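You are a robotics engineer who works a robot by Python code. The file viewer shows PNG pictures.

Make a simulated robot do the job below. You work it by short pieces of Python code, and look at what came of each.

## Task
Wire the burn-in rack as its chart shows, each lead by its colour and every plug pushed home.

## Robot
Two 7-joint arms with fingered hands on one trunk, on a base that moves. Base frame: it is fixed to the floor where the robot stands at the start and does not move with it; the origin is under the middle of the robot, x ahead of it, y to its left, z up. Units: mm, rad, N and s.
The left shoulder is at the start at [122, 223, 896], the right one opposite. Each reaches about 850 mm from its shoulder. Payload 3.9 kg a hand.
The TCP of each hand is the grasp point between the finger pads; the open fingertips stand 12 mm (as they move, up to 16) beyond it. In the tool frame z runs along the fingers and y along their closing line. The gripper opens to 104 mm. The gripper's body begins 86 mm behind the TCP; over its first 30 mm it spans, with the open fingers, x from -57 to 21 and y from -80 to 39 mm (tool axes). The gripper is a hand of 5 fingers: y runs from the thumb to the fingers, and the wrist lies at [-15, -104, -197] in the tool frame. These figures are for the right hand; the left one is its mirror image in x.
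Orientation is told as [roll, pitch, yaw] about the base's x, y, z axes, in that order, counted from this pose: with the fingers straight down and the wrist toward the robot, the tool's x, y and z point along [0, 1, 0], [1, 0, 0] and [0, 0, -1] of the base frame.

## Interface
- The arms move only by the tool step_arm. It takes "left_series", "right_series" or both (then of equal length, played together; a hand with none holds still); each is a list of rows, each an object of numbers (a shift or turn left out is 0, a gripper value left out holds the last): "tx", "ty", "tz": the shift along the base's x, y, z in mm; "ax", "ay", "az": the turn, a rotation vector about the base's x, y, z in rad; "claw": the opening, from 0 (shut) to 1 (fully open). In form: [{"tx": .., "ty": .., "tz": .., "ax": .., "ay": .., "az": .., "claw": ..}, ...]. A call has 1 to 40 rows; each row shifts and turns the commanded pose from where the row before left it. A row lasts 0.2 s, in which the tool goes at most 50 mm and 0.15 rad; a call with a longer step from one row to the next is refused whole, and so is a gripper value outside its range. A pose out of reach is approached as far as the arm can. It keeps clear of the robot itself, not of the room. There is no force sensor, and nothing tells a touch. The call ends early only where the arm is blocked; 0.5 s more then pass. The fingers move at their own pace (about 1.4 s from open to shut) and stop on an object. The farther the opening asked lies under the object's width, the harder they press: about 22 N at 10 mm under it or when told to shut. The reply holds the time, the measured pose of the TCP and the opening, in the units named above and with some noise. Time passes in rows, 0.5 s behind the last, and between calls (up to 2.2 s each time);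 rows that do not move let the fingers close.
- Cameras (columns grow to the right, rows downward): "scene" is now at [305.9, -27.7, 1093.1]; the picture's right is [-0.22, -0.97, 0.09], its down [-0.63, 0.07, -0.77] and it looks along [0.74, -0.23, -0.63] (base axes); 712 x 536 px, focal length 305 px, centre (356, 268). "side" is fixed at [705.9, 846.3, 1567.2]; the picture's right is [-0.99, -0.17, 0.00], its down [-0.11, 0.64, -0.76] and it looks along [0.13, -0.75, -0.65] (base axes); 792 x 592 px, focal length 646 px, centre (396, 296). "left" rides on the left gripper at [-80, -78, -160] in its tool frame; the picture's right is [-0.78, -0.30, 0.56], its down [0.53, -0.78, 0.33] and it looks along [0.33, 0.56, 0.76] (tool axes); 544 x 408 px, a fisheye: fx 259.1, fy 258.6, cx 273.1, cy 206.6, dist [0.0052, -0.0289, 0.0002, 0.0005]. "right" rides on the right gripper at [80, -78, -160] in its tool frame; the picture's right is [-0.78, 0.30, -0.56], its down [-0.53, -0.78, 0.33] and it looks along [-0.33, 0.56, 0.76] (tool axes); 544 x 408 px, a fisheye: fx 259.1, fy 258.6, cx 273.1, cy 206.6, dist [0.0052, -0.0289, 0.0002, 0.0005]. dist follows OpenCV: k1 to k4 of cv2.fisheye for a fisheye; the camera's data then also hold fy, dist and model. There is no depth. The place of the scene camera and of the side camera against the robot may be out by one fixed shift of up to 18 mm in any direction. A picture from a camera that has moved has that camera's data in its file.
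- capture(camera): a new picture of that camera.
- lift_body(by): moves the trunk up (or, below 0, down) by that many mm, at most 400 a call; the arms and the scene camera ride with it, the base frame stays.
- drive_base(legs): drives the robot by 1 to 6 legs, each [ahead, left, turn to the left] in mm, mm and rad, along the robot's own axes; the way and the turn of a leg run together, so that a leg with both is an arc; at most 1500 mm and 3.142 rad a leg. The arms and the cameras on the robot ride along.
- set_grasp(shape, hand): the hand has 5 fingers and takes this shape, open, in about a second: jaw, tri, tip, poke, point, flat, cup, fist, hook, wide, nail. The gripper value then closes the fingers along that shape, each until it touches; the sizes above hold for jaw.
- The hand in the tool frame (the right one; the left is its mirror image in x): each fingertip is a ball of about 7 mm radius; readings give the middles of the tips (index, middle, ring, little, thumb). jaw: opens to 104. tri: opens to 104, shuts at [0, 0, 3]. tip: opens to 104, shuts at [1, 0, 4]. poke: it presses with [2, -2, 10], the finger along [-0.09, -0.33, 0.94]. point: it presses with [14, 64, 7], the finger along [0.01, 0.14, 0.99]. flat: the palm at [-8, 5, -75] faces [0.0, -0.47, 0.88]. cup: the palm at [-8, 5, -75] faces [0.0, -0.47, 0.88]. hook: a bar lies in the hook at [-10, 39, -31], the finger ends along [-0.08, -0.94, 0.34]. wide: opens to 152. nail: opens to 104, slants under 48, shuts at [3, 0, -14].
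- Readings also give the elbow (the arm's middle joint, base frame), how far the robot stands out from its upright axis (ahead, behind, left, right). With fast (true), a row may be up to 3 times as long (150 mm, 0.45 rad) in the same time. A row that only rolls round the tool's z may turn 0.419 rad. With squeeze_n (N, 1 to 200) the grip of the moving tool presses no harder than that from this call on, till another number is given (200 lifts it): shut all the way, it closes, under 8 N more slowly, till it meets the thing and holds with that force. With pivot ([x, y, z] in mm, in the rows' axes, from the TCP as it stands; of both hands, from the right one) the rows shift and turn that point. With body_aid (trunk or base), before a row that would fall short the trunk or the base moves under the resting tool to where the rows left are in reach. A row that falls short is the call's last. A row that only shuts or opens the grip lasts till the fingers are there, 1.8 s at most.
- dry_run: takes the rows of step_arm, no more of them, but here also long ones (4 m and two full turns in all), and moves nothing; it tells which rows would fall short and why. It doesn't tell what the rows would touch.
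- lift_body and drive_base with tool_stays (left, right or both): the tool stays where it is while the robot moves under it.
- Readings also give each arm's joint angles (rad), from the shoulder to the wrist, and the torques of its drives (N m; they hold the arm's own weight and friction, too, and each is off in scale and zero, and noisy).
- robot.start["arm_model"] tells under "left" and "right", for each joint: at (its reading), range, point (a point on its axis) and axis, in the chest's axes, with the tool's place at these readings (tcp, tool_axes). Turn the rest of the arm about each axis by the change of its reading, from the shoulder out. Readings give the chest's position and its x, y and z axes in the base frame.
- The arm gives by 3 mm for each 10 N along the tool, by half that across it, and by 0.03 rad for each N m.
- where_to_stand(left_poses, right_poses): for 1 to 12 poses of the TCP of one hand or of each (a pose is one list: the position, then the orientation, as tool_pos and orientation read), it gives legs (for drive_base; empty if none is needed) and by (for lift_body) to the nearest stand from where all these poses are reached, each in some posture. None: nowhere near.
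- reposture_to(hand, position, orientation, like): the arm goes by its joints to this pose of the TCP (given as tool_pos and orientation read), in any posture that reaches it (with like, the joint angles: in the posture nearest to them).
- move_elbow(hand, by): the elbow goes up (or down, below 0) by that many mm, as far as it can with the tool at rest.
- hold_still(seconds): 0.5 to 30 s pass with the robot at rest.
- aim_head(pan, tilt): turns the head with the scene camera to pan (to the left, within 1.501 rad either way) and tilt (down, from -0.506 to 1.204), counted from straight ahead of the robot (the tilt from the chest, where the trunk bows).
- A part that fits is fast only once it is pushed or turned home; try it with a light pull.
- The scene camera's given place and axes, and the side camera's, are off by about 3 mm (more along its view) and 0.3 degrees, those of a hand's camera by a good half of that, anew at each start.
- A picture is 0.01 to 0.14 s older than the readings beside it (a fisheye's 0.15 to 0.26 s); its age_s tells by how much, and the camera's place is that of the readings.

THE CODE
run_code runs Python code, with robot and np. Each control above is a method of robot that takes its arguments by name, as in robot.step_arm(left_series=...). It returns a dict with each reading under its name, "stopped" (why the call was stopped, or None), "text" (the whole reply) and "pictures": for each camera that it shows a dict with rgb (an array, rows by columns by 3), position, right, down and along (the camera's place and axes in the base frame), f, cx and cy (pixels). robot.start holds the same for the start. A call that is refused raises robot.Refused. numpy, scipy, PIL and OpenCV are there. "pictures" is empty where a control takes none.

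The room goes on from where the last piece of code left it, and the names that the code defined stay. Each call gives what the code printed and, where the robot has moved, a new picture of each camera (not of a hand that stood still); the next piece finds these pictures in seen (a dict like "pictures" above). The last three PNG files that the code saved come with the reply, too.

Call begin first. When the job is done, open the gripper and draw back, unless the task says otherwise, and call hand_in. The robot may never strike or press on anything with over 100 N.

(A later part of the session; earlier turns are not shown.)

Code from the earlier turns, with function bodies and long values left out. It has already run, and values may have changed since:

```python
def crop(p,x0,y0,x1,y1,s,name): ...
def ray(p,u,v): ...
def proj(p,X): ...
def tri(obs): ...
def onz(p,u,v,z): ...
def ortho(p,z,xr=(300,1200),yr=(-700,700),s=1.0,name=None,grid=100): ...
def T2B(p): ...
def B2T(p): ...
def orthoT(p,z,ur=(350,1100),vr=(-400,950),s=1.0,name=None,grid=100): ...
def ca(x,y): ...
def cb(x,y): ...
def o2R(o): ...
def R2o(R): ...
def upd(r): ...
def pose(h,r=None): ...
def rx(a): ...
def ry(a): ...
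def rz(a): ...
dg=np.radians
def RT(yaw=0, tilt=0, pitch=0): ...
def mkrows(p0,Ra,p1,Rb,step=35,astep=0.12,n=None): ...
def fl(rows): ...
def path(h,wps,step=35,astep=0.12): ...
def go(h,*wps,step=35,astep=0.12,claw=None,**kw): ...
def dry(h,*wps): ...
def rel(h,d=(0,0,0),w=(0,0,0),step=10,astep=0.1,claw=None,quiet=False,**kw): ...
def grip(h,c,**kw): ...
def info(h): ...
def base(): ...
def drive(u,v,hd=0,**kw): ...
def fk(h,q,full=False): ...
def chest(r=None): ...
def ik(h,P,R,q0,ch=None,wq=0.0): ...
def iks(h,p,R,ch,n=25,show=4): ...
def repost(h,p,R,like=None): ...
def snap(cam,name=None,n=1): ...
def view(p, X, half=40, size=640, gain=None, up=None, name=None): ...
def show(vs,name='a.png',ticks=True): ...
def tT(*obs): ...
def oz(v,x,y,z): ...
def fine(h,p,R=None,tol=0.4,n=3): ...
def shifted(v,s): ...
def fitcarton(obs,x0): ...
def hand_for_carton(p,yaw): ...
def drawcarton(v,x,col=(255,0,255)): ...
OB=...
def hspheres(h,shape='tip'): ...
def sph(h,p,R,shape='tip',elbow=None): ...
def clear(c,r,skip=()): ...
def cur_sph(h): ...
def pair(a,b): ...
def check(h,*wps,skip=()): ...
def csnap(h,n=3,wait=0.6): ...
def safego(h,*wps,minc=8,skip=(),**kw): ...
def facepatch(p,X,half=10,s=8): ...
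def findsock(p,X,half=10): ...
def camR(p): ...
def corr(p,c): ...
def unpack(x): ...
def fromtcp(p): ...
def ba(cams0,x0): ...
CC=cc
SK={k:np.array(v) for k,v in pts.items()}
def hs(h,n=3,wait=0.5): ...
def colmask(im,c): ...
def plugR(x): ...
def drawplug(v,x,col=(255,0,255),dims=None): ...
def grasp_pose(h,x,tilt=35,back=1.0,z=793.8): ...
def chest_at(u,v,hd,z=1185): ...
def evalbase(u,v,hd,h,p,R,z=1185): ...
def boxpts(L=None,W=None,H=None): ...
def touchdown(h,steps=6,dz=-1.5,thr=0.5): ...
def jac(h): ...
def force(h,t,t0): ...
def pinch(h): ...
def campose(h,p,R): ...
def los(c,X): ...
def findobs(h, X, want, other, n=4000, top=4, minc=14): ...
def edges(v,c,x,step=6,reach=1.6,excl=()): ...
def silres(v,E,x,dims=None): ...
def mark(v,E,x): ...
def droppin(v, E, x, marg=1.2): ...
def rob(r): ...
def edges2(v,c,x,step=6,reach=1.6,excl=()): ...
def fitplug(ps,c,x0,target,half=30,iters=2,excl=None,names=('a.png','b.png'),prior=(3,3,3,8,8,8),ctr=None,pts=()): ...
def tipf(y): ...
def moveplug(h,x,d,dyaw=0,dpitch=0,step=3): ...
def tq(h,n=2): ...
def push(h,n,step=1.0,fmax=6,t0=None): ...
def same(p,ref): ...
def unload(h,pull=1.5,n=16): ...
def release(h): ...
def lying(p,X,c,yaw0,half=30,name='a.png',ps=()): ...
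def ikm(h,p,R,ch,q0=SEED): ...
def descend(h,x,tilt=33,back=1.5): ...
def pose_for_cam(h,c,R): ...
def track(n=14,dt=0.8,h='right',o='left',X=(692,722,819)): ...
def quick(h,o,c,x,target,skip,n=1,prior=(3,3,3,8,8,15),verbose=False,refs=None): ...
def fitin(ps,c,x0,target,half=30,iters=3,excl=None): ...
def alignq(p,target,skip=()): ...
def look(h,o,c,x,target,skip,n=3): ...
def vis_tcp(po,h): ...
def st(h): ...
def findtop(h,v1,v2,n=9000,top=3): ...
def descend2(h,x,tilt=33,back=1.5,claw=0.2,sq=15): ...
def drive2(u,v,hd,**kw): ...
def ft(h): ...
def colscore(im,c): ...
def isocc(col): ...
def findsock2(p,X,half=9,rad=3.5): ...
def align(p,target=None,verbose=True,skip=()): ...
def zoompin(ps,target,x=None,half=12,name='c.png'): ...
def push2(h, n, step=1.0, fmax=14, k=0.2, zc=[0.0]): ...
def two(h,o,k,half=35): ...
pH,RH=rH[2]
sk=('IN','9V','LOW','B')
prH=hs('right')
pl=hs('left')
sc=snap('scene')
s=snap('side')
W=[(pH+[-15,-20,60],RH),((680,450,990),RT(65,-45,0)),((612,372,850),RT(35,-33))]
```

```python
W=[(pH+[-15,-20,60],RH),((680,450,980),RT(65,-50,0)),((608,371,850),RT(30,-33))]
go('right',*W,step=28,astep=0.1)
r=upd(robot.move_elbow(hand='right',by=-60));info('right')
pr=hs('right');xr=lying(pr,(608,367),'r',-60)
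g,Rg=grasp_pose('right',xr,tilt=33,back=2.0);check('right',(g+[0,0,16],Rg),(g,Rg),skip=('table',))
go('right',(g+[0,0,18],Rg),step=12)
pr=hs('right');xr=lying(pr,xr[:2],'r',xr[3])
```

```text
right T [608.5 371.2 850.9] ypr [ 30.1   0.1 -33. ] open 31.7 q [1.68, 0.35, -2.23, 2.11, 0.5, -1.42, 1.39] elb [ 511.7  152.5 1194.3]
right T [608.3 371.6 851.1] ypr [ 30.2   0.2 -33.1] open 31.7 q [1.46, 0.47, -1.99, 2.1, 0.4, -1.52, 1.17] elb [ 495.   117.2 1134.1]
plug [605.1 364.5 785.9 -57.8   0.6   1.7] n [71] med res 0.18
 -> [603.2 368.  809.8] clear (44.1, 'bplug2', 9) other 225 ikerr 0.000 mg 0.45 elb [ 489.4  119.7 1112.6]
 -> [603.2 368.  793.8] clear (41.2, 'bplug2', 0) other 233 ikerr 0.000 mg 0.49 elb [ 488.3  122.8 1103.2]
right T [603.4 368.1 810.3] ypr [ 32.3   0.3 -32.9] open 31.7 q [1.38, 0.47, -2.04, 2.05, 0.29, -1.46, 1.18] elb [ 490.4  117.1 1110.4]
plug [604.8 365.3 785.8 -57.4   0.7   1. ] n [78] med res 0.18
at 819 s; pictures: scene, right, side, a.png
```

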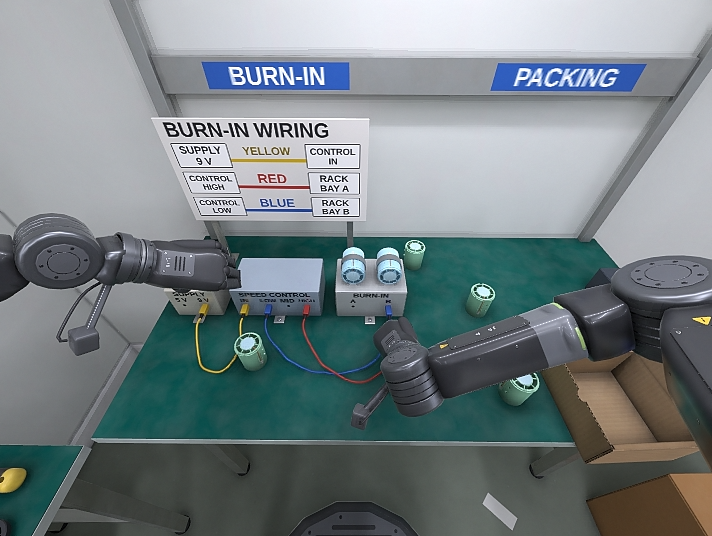

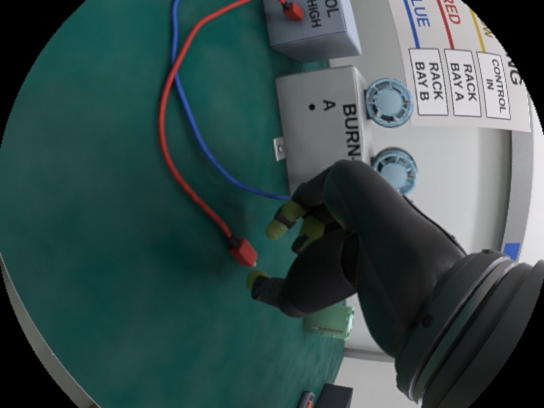

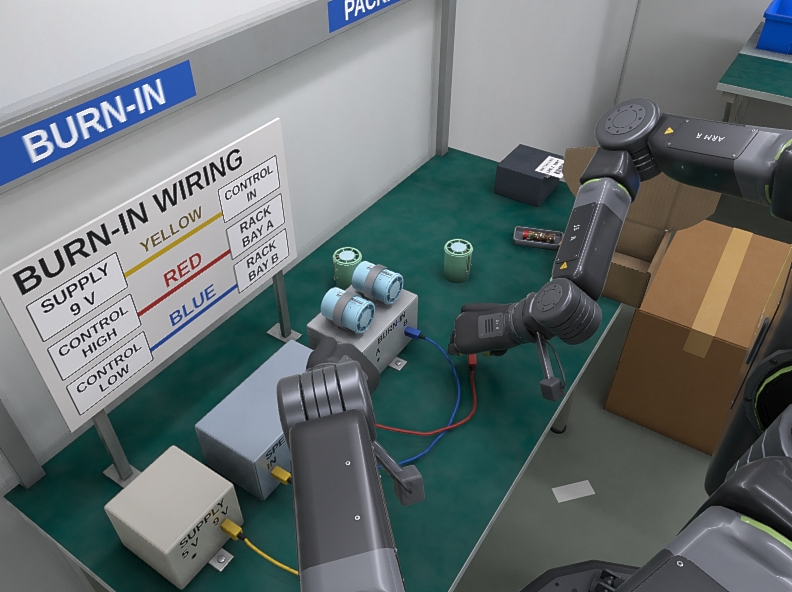

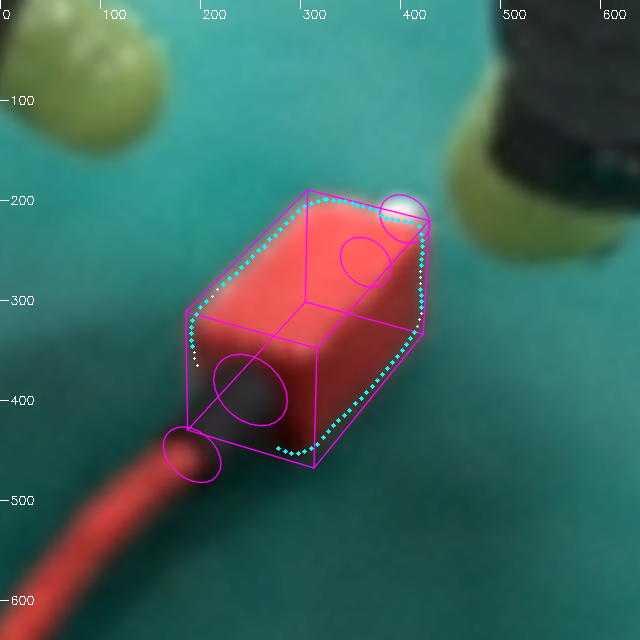

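```python
t0=descend2('right',xr,back=3.0,sq=14)
pr=hs('right');P,R=pose('right');c=B2T(P+R@np.array([0,-0.3,3.6]))
xh=fitplug([pr],'r',np.r_[xr[:2],P[2]-6.3,xr[3],0,0],None,prior=(4,4,0.3,10,1,1.5),iters=3)
d=np.array([np.cos(dg(xh[3])),np.sin(dg(xh[3]))]);e=c[:2]-xh[:2];print('tips',c,'along',e@d,'across',d[0]*e[1]-d[1]*e[0])
```

```text
right T [603.4 370.3 806.6] ypr [ 32.7   0.  -33.2] open 24.1 q [1.37, 0.47, -2.05, 2.05, 0.27, -1.46, 1.19] elb [ 490.7  117.2 1109.5]
right T [602.3 370.4 798.9] ypr [ 32.8  -0.3 -32.7] open 22.2 q [1.35, 0.47, -2.06, 2.03, 0.24, -1.45, 1.2] elb [ 489.7  117.5 1099.7]
right T [602.1 368.8 798.2] ypr [ 32.3   0.2 -33.3] open 21.8 q [1.35, 0.46, -2.05, 2.02, 0.25, -1.46, 1.19] elb [ 489.4  121.5 1098.3]
[603.  368.9 797. ] [-1.  -0.   1.2]
[603.2 369.6 795.9] [-0.2 -0.2  0.8]
[602.1 368.5 794. ] [-0.9 -0.   1. ]
[603.  369.3 793.7] [-0.3 -0.1  0.8]
[602.6 368.4 792.7] [-1.  -0.2  1. ]
[602.5 369.2 792.6] [0.3 0.5 0.5]
[602.4 369.1 792.5] [-0.   0.3  1.5]
goal [602.4 369.7 793.8] [0.4, 16.5, 4.1] [-0.4, -18.0, 3.7]
plug [605.1 366.9 786.  -57.3   1.1   0.7] n [68] med res 0.27
tips [601.7 367.  789.5] along -1.8642419159057322 across -2.8252727621526943
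at 826 s; pictures: scene, right, side, a.png
```

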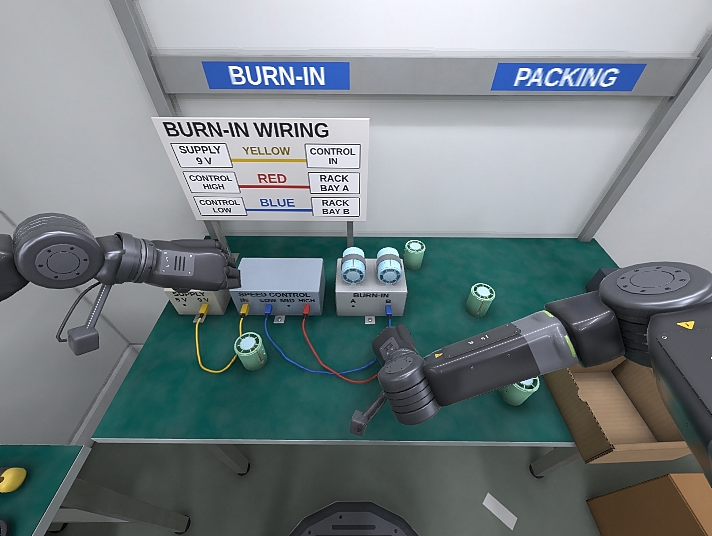

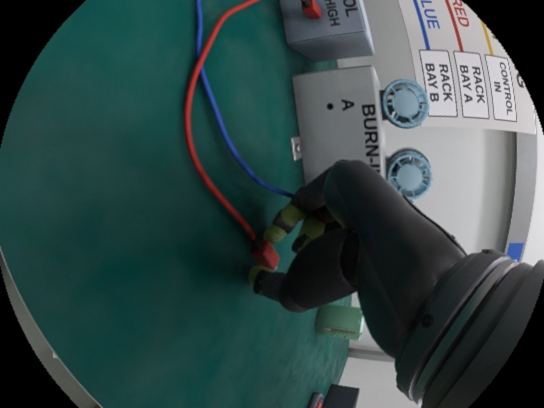

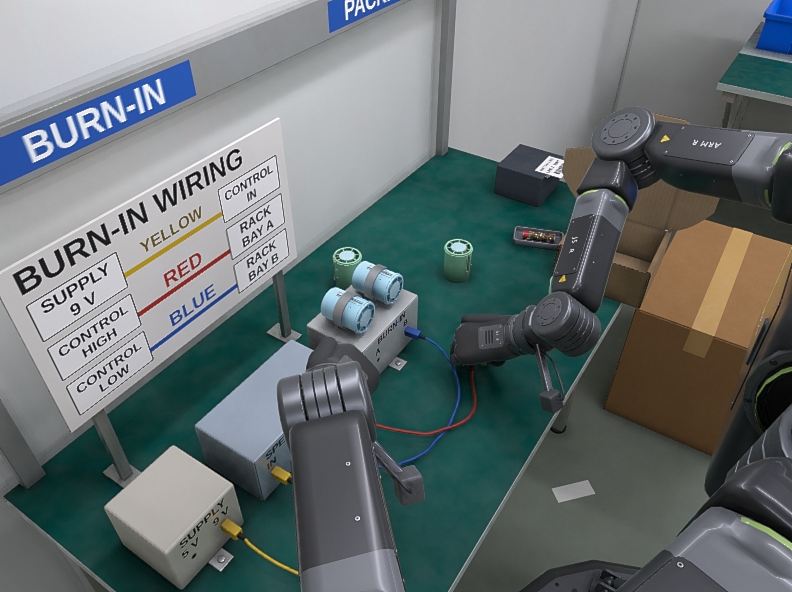

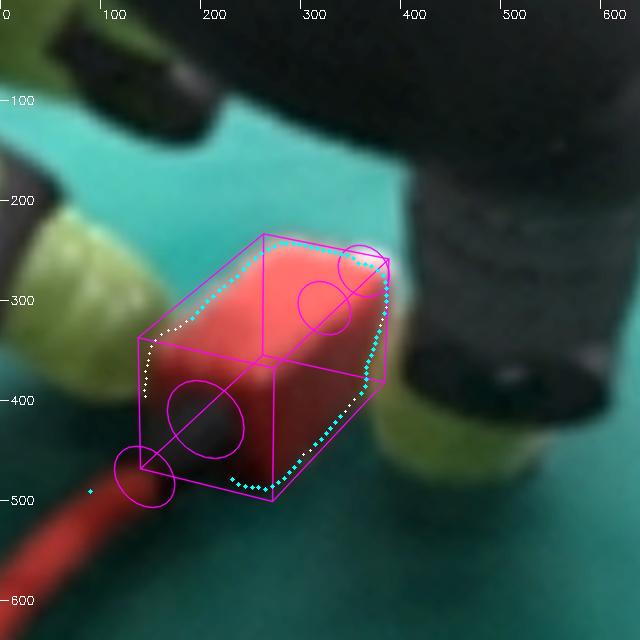

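```python
rel('right',(0.6,0.6,1.3),quiet=True);rel('right',(0.6,0.6,0),quiet=True);r=rel('right',(0,0,-1.2));print(force('right',r['right_joint torques'],t0))
r=upd(robot.step_arm(right_series=[{'claw':c} for c in [0.16,0.12,0.06,0.0,0.0]],squeeze_n=14));ft('right')
rel('right',(0,0,22),step=5);ft('right')
pr=hs('right');P,R=pose('right');c=B2T(P+R@np.array([0,-0.3,3.6]))
xh=fitplug([pr],'r',np.r_[c+[1,-1.5,-2.5],-57,0,0],None,prior=(2,2,1.5,8,8,3),iters=3);print(c)
W=[((615,400,850),RT(52,-33)),((650,455,850),RT(80,-33)),((672,473,832),RT(90,-33)),((680,475,825),RT(90,-33))];check('right',*W)
```

```text
right T [603.2 369.4 790.4] ypr [ 32.3   0.1 -33.3] open 24.1 q [1.35, 0.45, -2.07, 2.0, 0.25, -1.45, 1.21] elb [ 489.9  122.1 1098.7]
[-0.6  0.2  3.1]
829.0 right open 15.8 [ 1.6 10.3  3.6] [  0.4 -12.    0.8] dist 22.5
right T [603.7 370.1 813.2] ypr [ 32.2   0.1 -33.3] open 15.0 q [1.38, 0.46, -2.04, 2.05, 0.29, -1.48, 1.18] elb [ 494.4  119.8 1110. ]
830.4 right open 15.0 [ 1.6 10.8  2.3] [  0.9 -13.    1.7] dist 23.8
plug [605.9 366.7 807.4 -62.1   1.3  -0.2] n [41] med res 0.14
[604.4 368.4 810. ]
 -> [615. 400. 850.] clear (42.0, 'table', 7) other 217 ikerr 0.000 mg 0.40 elb [ 490.   102.3 1152.8]
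 -> [650. 455. 850.] clear (43.9, 'bplug2', 8) other 172 ikerr 0.000 mg 0.40 elb [ 498.4  116.2 1186.4]
 -> [672. 473. 832.] clear (25.7, 'rack', 0) other 168 ikerr 0.000 mg 0.33 elb [ 506.9  137.  1188. ]
 -> [680. 475. 825.] clear (15.9, 'rack', 0) other 169 ikerr 0.000 mg 0.33 elb [ 508.8  142.4 1182.8]
at 831 s; pictures: scene, right, side, a.png
```

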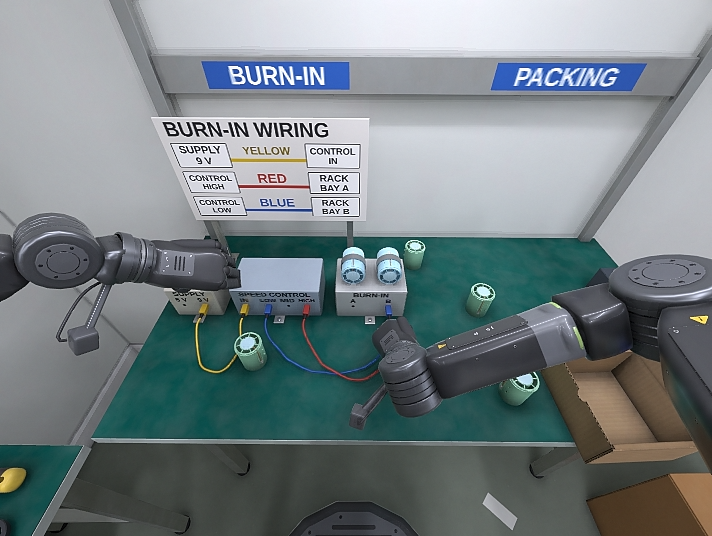

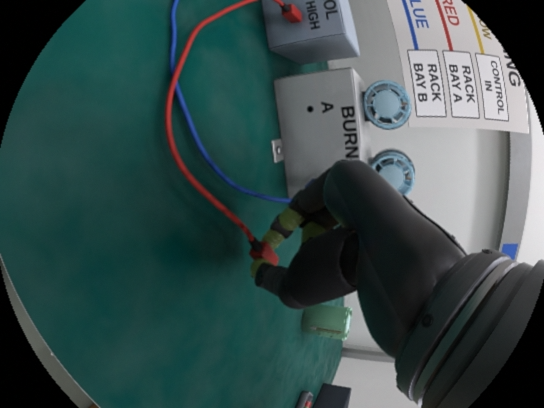

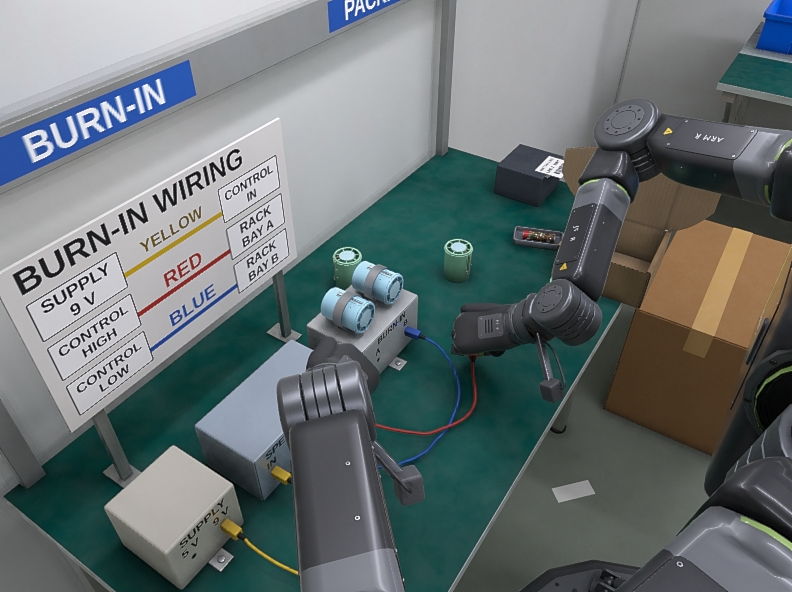

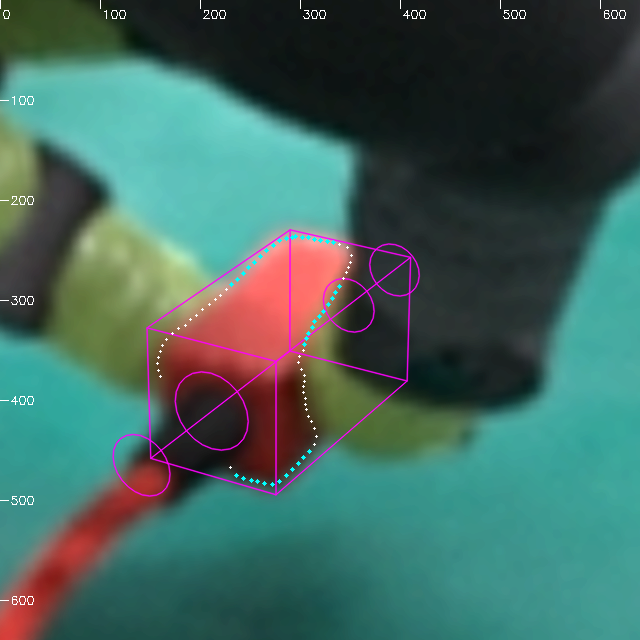

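```python
W=[((615,400,850),RT(52,-33)),((650,455,850),RT(80,-33)),((672,473,832),RT(92,-33)),((680,474.5,825),RT(93,-33))]
go('right',*W,step=10,astep=0.07);r=upd(robot.move_elbow(hand='right',by=-50));info('right');ft('right')
oth=sph('right',(697,474,824),RT(93,-33))
print('high');rH=findobs('left',SK['A']-[8,0,0],SK['A']+[-32,110,105],oth,n=6000)
print('low');rLo=findobs('left',SK['A']-[8,0,0],SK['A']+[-75,150,50],oth,n=9000)
```

```text
right T [678.6 473.4 823.8] ypr [ 93.1   0.  -32.5] open 16.0 q [1.64, 0.39, -2.25, 1.69, 0.38, -0.24, 0.52] elb [ 505.9  140.1 1183.9]
right T [678.6 473.2 824. ] ypr [ 93.1   0.  -32.5] open 16.0 q [1.46, 0.49, -1.98, 1.69, 0.77, -0.36, -0.06] elb [ 492.9  111.5 1137.1]
836.1 right open 16.0 [ 1.6 10.8  2.3] [  0.4 -11.1   0.9] dist 22.0
high
[-109.2   73.9  -18.4] p [776.2 419.3 960.5] cam [680.2 585.  918.7] uv [478.2 107.2] cl 25.3 oth 23 mg 0.86
[-105.3   58.3  -31.2] p [772.1 409.1 952.6] cam [691.3 586.7 935.3] uv [498.5 168.9] cl 17.7 oth 31 mg 0.74
[-97.2  63.5 -26.1] p [801.7 436.6 957.6] cam [685.9 593.  934.8] uv [481.8 111.1] cl 23.9 oth 48 mg 0.82
[-109.2   73.7   -2.8] p [808.  459.  964.9] cam [672.8 596.8 931.8] uv [443.1  57.8] cl 33.5 oth 49 mg 0.89
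low
[-105.2   89.5   -6.9] p [771.  483.4 968.2] cam [650.8 616.4 889.2] uv [411.6  61.7] cl 20.6 oth 17 mg 0.96
[-71.4  71.7 -23.3] p [809.1 546.6 940. ] cam [637.  631.5 900.5] uv [383.5  40.7] cl 14.5 oth 54 mg 0.95
[-77.7  76.2 -32.9] p [765.5 504.5 951.9] cam [626.4 630.7 896. ] uv [416.7 107.8] cl 16.1 oth 22 mg 0.92
[-86.7  80.2 -16.5] p [774.  527.4 953.9] cam [623.5 639.3 897.3] uv [388.5  72.8] cl 15.4 oth 31 mg 0.86
at 836 s; pictures: scene, right, side
```

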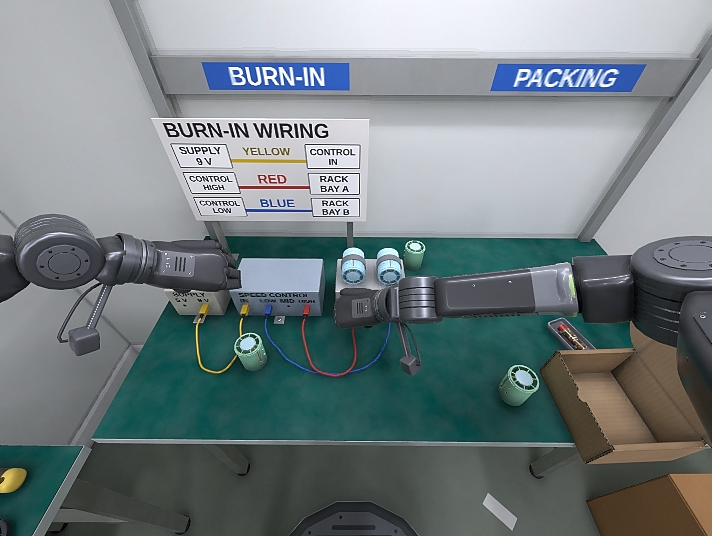

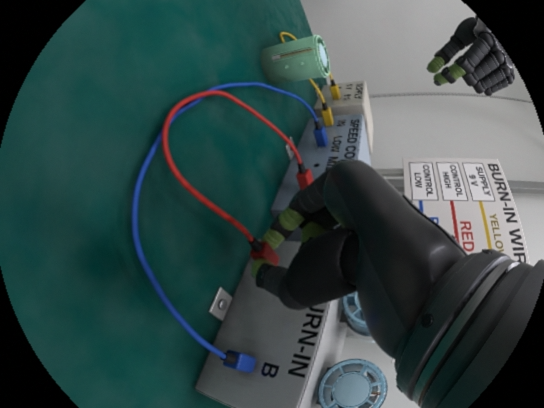

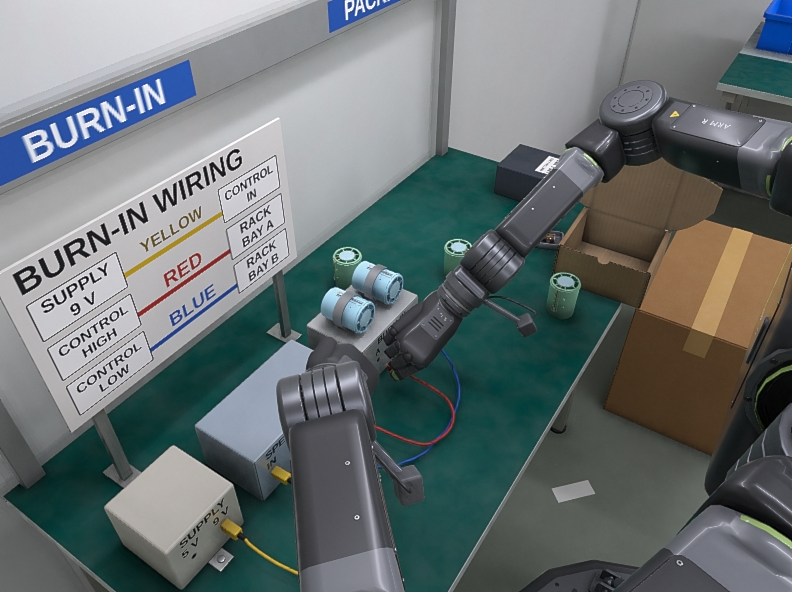

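```python
pH,RH=rH[2];pL,RL=rLo[0]
W=[((720,600,1030),RT(-98,70,-5)),(pL+[0,10,25],RL),(pL,RL)];check('left',*W,(pL+[5,0,20],RL),(pH+[0,5,20],RH),(pH,RH))
go('left',*W,step=18,astep=0.09);plL=hs('left');ft('right')
go('left',(pL+[5,0,20],RL),(pH+[0,5,20],RH),(pH,RH),step=15,astep=0.08);plH=hs('left');pr=corr(snap('right',n=3),CC['right']);ft('right')
sk=('IN','9V','LOW','B','HIGH');P,R=pose('right');c=B2T(P+R@np.array([0,-0.3,3.6]))
ps=[align(p,'A',skip=sk) for p in (plH,plL,pr)]
x=fitplug(ps,'r',np.r_[c+[3,0,-2.5],0,0,0],'A',prior=(3,3,3,8,8,3),iters=3)
```

```text
-> [ 720.  600. 1030.] clear (124.5, 'rackfans', 9) other 127 ikerr 0.000 mg 0.44 elb [ 374.8  971.9 1159.3]
 -> [771.  493.4 993.2] clear (36.8, 'f1', 4) other 49 ikerr 0.000 mg 0.60 elb [ 440.6  891.4 1081.9]
 -> [771.  483.4 968.2] clear (20.6, 'f1', 4) other 31 ikerr 0.000 mg 0.93 elb [ 441.9  879.8 1065.3]
 -> [776.  483.4 988.2] clear (29.0, 'f1', 4) other 38 ikerr 0.000 mg 0.94 elb [ 446.   881.7 1077.3]
 -> [801.7 441.6 977.6] clear (43.9, 'rackfans', 8) other 53 ikerr 0.000 mg 0.38 elb [ 508.   802.  1195.2]
 -> [801.7 436.6 957.6] clear (23.9, 'rackfans', 8) other 63 ikerr 0.000 mg 0.39 elb [ 510.2  795.5 1180. ]
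left T [770.6 481.8 968.9] ypr [-112.3   -0.2   89.2] open 24.3 q [1.13, 0.65, -1.51, 1.56, 0.77, 0.24, -1.15] elb [ 439.1  878.3 1063.4]
841.1 right open 16.0 [ 1.6 10.8  2.3] [  0.4 -11.1   0.9] dist 22.0
left T [804.9 438.1 957.2] ypr [-120.4  -11.6   66.3] open 24.3 q [1.6, 0.38, -2.13, 1.2, 0.72, 0.56, -0.26] elb [ 507.5  799.3 1176. ]
844.2 right open 16.0 [ 1.6 10.8  2.3] [  0.4 -11.1   0.9] dist 22.0
align [('A', [-2.1, 2.0], 0.86)] shift [-1.7 -1.3  1.6] res 0.1
align [('A', [-2.6, -0.1], 0.98)] shift [-2.  -1.3 -0.3] res 0.1
align [('MID', [-0.7, -0.4], 0.97)] shift [ 0.2 -0.2 -0.2] res 0.3
plug [684.8 474.  818.4   1.5   1.4   1.3] n [56, 41, 22] med res 0.44
tip - socket [-10.66, -0.17, -1.16] sd [0.1, 0.43, 0.29] ang sd [1.  0.9 1.8]
at 844 s; pictures: scene, left, side, a.png, b.png
```

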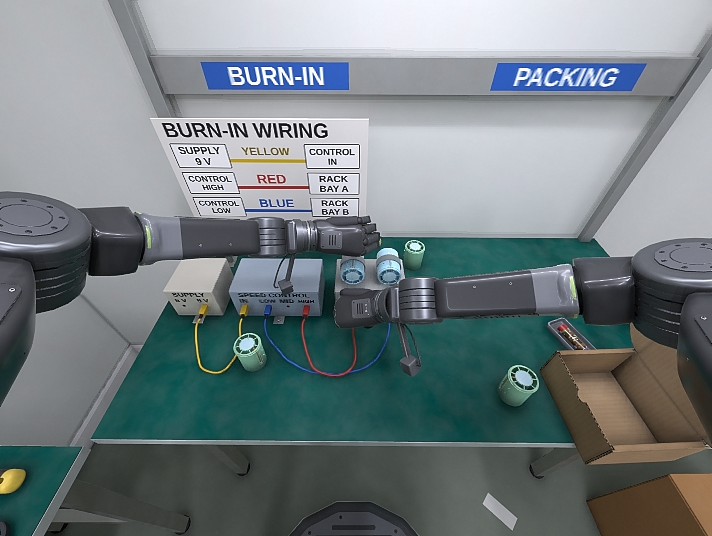

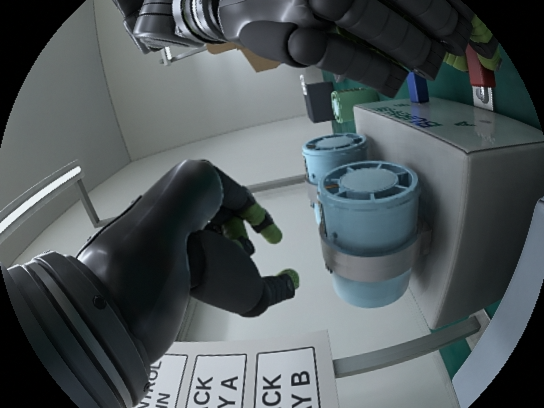

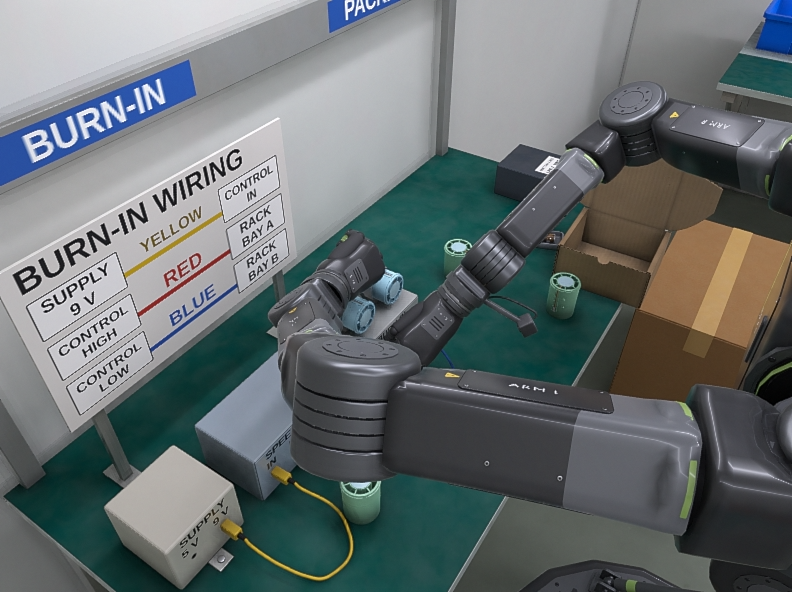

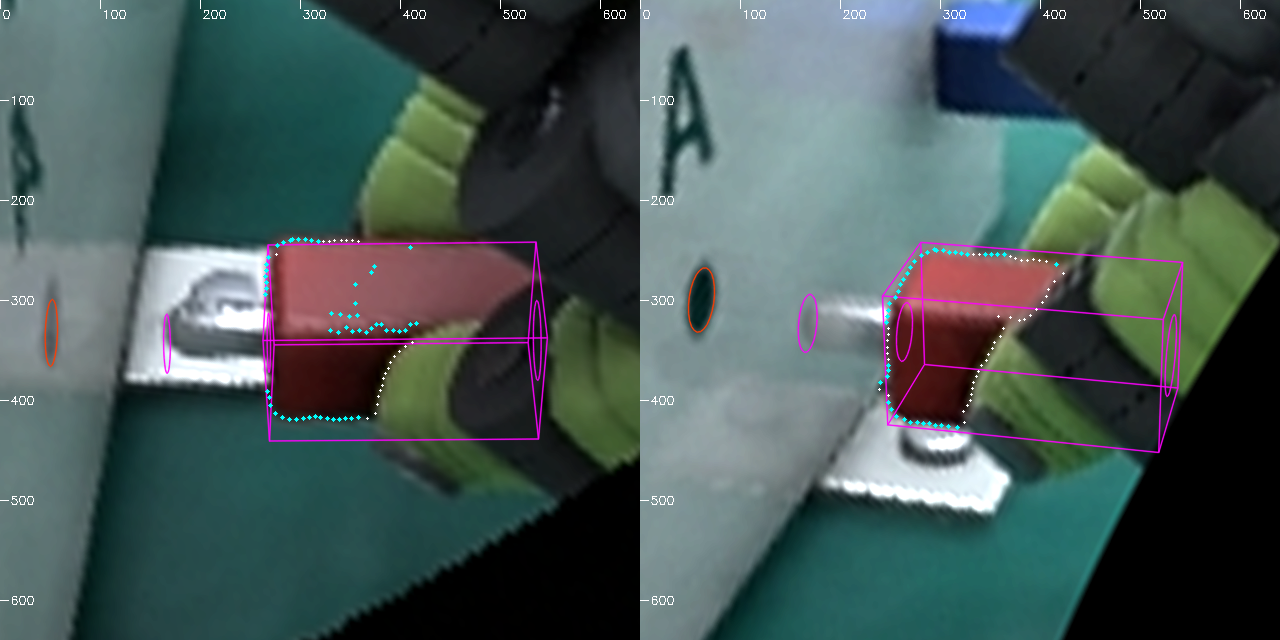

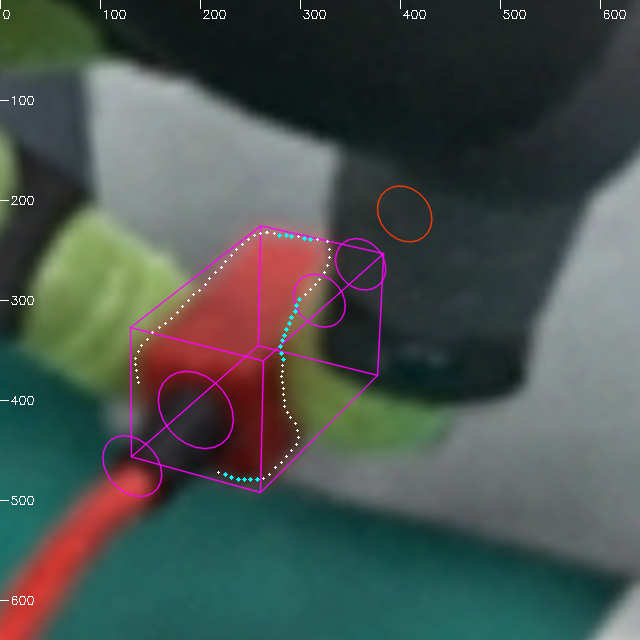

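```python
def colscore(im,c):
    f=im.astype(float)+4;r,g,b=f[...,0],f[...,1],f[...,2];s=r+g+b
    if c=='y': return np.minimum((r-g*0.96)/s*6,((r+g)/2-b*1.5)/s*3)
    if c=='r': return (r-1.28*np.maximum(g,b))/s*3
    if c=='b': return np.minimum((b-1.4*r)/s*3,(b-1.32*g)/s*4)
x=moveplug('right',x,[7.0,0.3,1.0],-1.5,-1.0);ft('right')
pH,RH=rH[3];check('left',(pH+[0,0,10],RH),(pH,RH),(pL+[5,0,15],RL),(pL,RL))
go('left',(pH+[0,0,10],RH),(pH,RH),step=15,astep=0.08);plH=hs('left');ft('right')
go('left',(pL+[5,0,15],RL),(pL,RL),step=15,astep=0.08);plL=hs('left');pr=corr(snap('right',n=3),CC['right']);ft('right')
ps=[align(p,'A',skip=sk) for p in (plH,plL,pr)]
x=fitplug(ps[:2],'r',x,'A',prior=(3,3,3,5,5,2),iters=3)
ws=zoompin(ps[:2],'A')
```

```text
right T [686.  475.6 824.7] ypr [ 91.5   0.1 -33.9] open 16.0 q [1.42, 0.49, -1.93, 1.69, 0.7, -0.41, -0.02] elb [ 490.5  108.1 1123.6]
845.9 right open 16.0 [ 1.6 10.8  2.3] [  0.4 -11.1   0.9] dist 22.0
 -> [808.  459.  974.9] clear (33.8, 'rackfans', 8) other 63 ikerr 0.000 mg 0.55 elb [ 488.   841.9 1142.8]
 -> [808.  459.  964.9] clear (33.5, 'rackfans', 0) other 58 ikerr 0.000 mg 0.74 elb [ 487.6  840.4 1135.3]
 -> [776.  483.4 983.2] clear (33.9, 'f1', 4) other 39 ikerr 0.000 mg 0.95 elb [ 438.1  879.2 1057.8]
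 -> [771.  483.4 968.2] clear (20.6, 'f1', 4) other 27 ikerr 0.000 mg 0.95 elb [ 433.3  878.1 1047.5]
left T [807.1 457.9 964.1] ypr [-112.1   -0.5   73.6] open 24.3 q [1.48, 0.52, -1.85, 1.43, 0.79, 0.18, -0.71] elb [ 487.5  836.9 1143. ]
847.8 right open 16.0 [ 1.6 10.8  2.3] [  0.4 -11.1   0.9] dist 22.0
left T [770.5 484.3 969.4] ypr [-112.2   -0.1   89.5] open 24.3 q [1.09, 0.66, -1.46, 1.57, 0.67, 0.22, -1.08] elb [ 434.8  879.9 1056.2]
850.0 right open 12.3 [ 1.6 10.8  2.3] [ -0.7 -13.4   1.7] dist 24.3
align [('A', [-1.2, 0.6], 0.9)] shift [-0.9 -0.7  0.4] res 0.1
align [('A', [-2.2, -0.6], 0.97)] shift [-1.7 -1.2 -0.8] res 0.1
align [('MID', [-0.1, 0.5], 0.97)] shift [0.1 0.  0.2] res 0.2
plug [691.5 476.  819.    1.8  -1.1   2.2] n [39, 42] med res 0.17
tip - socket [-3.94, 1.87, 0.47] sd [0.25, 0.79, 0.54] ang sd [2.5 1.6 1.7]
at 850 s; pictures: scene, right, left, side, a.png, c.png
```

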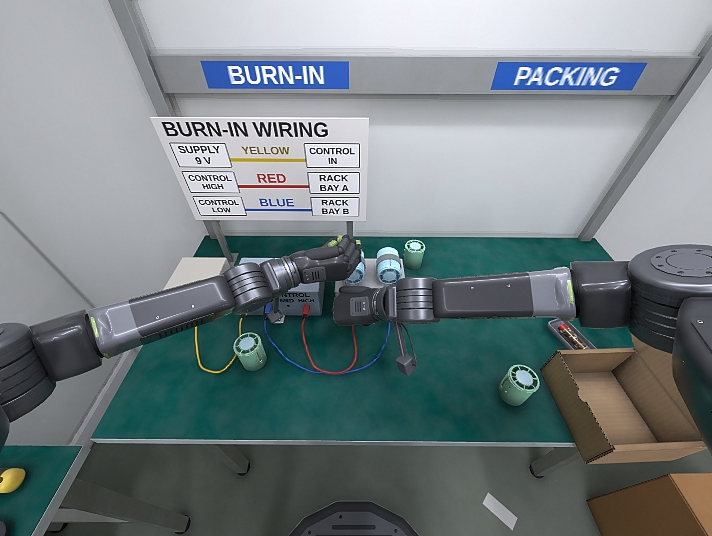

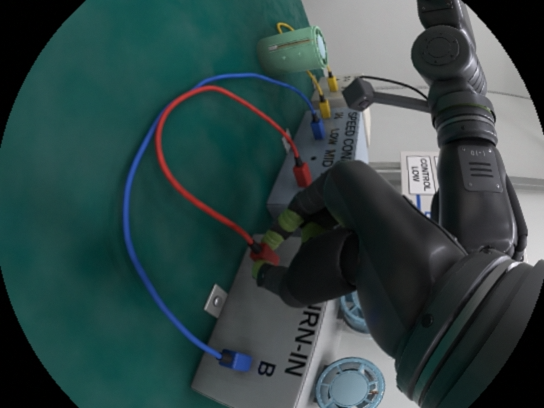

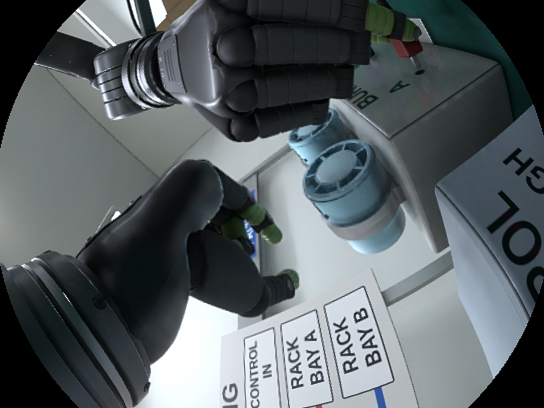

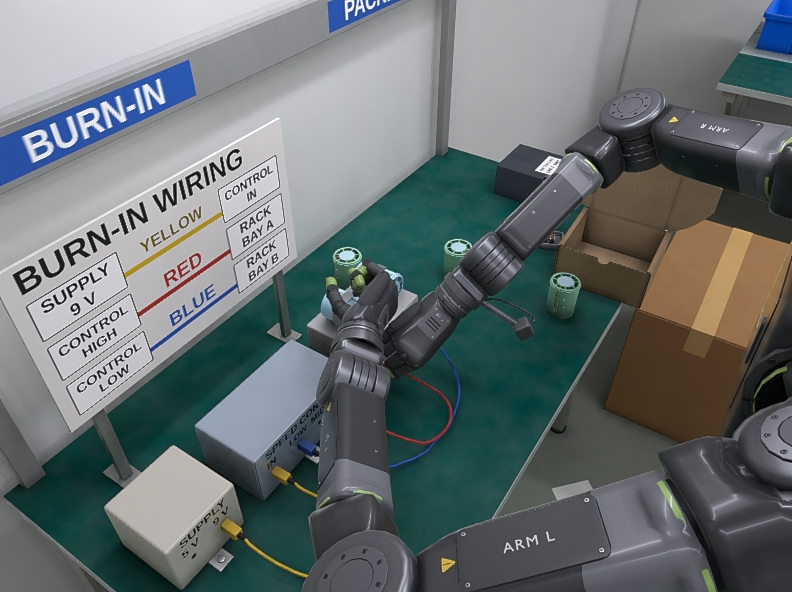

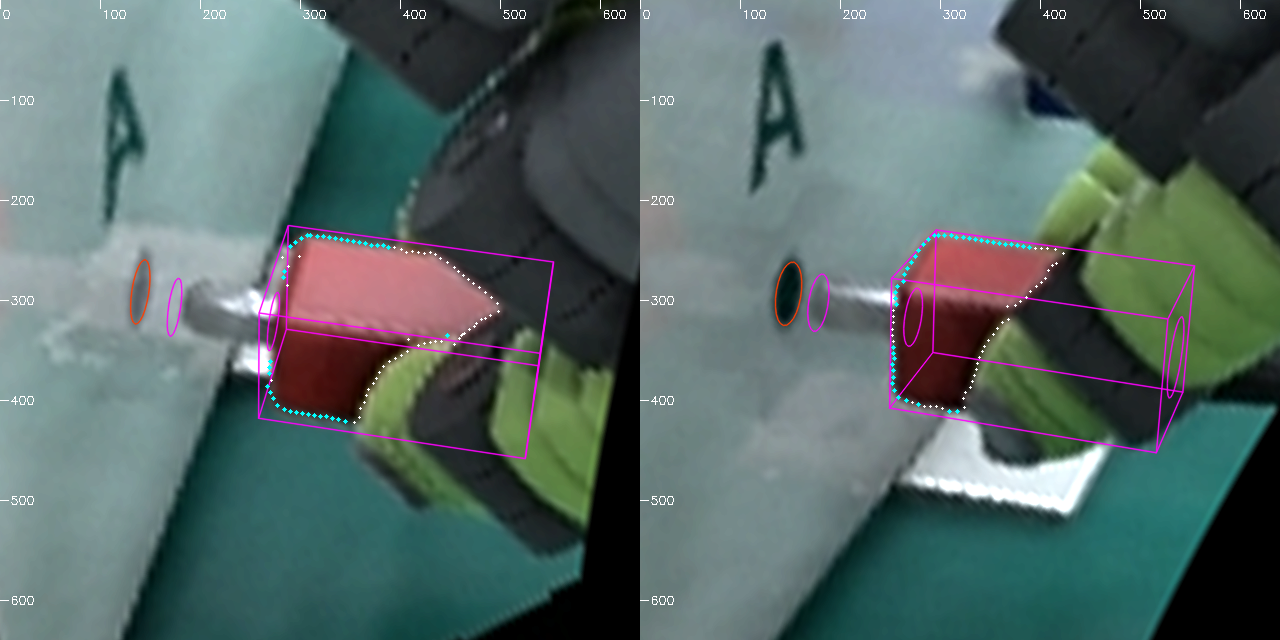

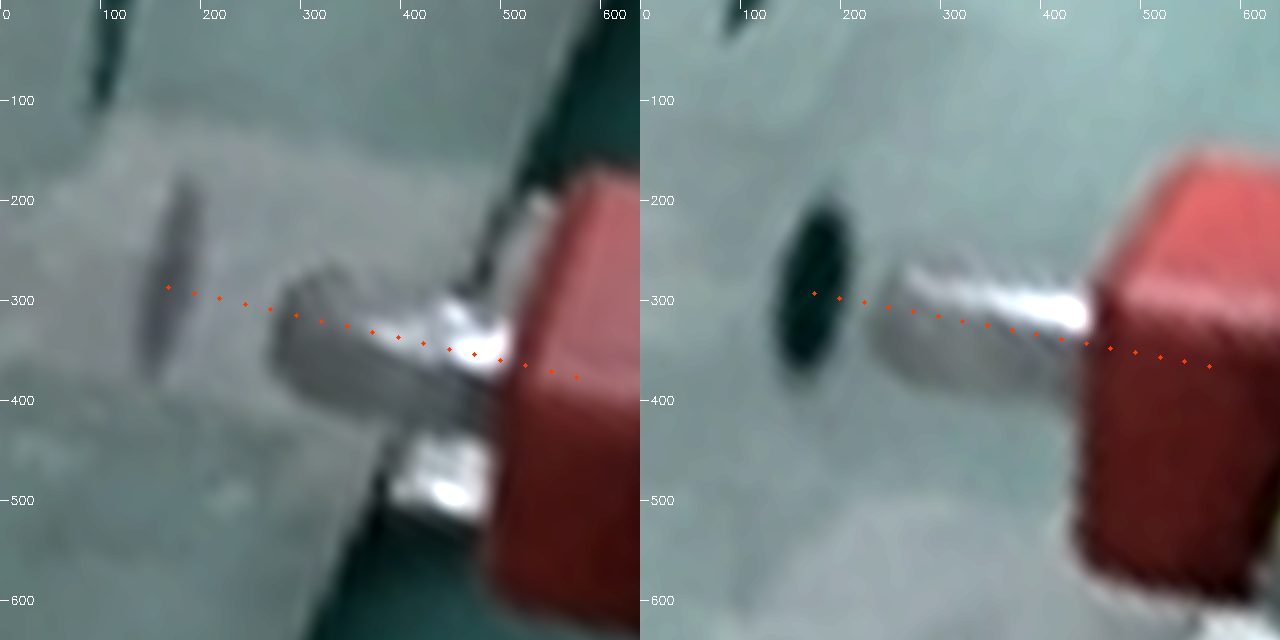

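```python
x2=fitplug(ps[1:],'r',x,'A',prior=(3,3,3,5,5,2),iters=3)
x=moveplug('right',x,[0.8,-1.0,0.0],0,0);ft('right')
plL=hs('left');ft('right')
go('left',(pL+[5,0,15],RL),(pH+[0,0,10],RH),(pH,RH),step=15,astep=0.08);plH=hs('left');pr=corr(snap('right',n=3),CC['right']);ft('right')
ps=[align(p,'A',skip=sk) for p in (plH,plL,pr)]
x=fitplug(ps,'r',x,'A',prior=(3,3,3,5,5,2),iters=3)
ws=zoompin(ps[:2],'A')
```

```text
plug [691.8 475.4 818.5   2.9  -3.9   1.8] n [43, 5] med res 0.13
tip - socket [-3.7, 1.73, 1.02] sd [0.16, 0.98, 0.53] ang sd [1.9 1.3 1.5]
right T [686.2 474.3 824.7] ypr [ 91.5   0.1 -33.9] open 11.3 q [1.43, 0.49, -1.94, 1.68, 0.71, -0.41, -0.03] elb [ 490.4  112.8 1121.9]
850.5 right open 11.3 [ 1.6 10.8  2.3] [ -0.9 -12.3   3.1] dist 23.2
851.0 right open 11.3 [ 1.6 10.8  2.3] [ -0.9 -12.3   3.1] dist 23.2
left T [808.2 457.7 962.7] ypr [-111.7   -1.    74.1] open 24.3 q [1.45, 0.52, -1.82, 1.42, 0.76, 0.17, -0.7] elb [ 484.4  839.8 1132.4]
853.2 right open 11.3 [ 1.6 10.8  2.3] [ -0.9 -12.3   3.1] dist 23.2
align [('A', [-2.5, 0.5], 0.86)] shift [-1.9 -1.4 -0. ] res 0.1
align [('A', [-2.2, -0.6], 0.97)] shift [-1.7 -1.2 -0.8] res 0.1
align [('MID', [0.0, -0.7], 0.96)] shift [-0.1 -0.1 -0.3] res 0.3
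plug [692.5 475.  818.2   2.7  -2.1   4.1] n [41, 46, 0] med res 0.17
tip - socket [-2.92, 1.29, -0.02] sd [0.11, 0.37, 0.33] ang sd [0.9 1.1 1.3]
at 853 s; pictures: scene, left, side, a.png, b.png, c.png
```

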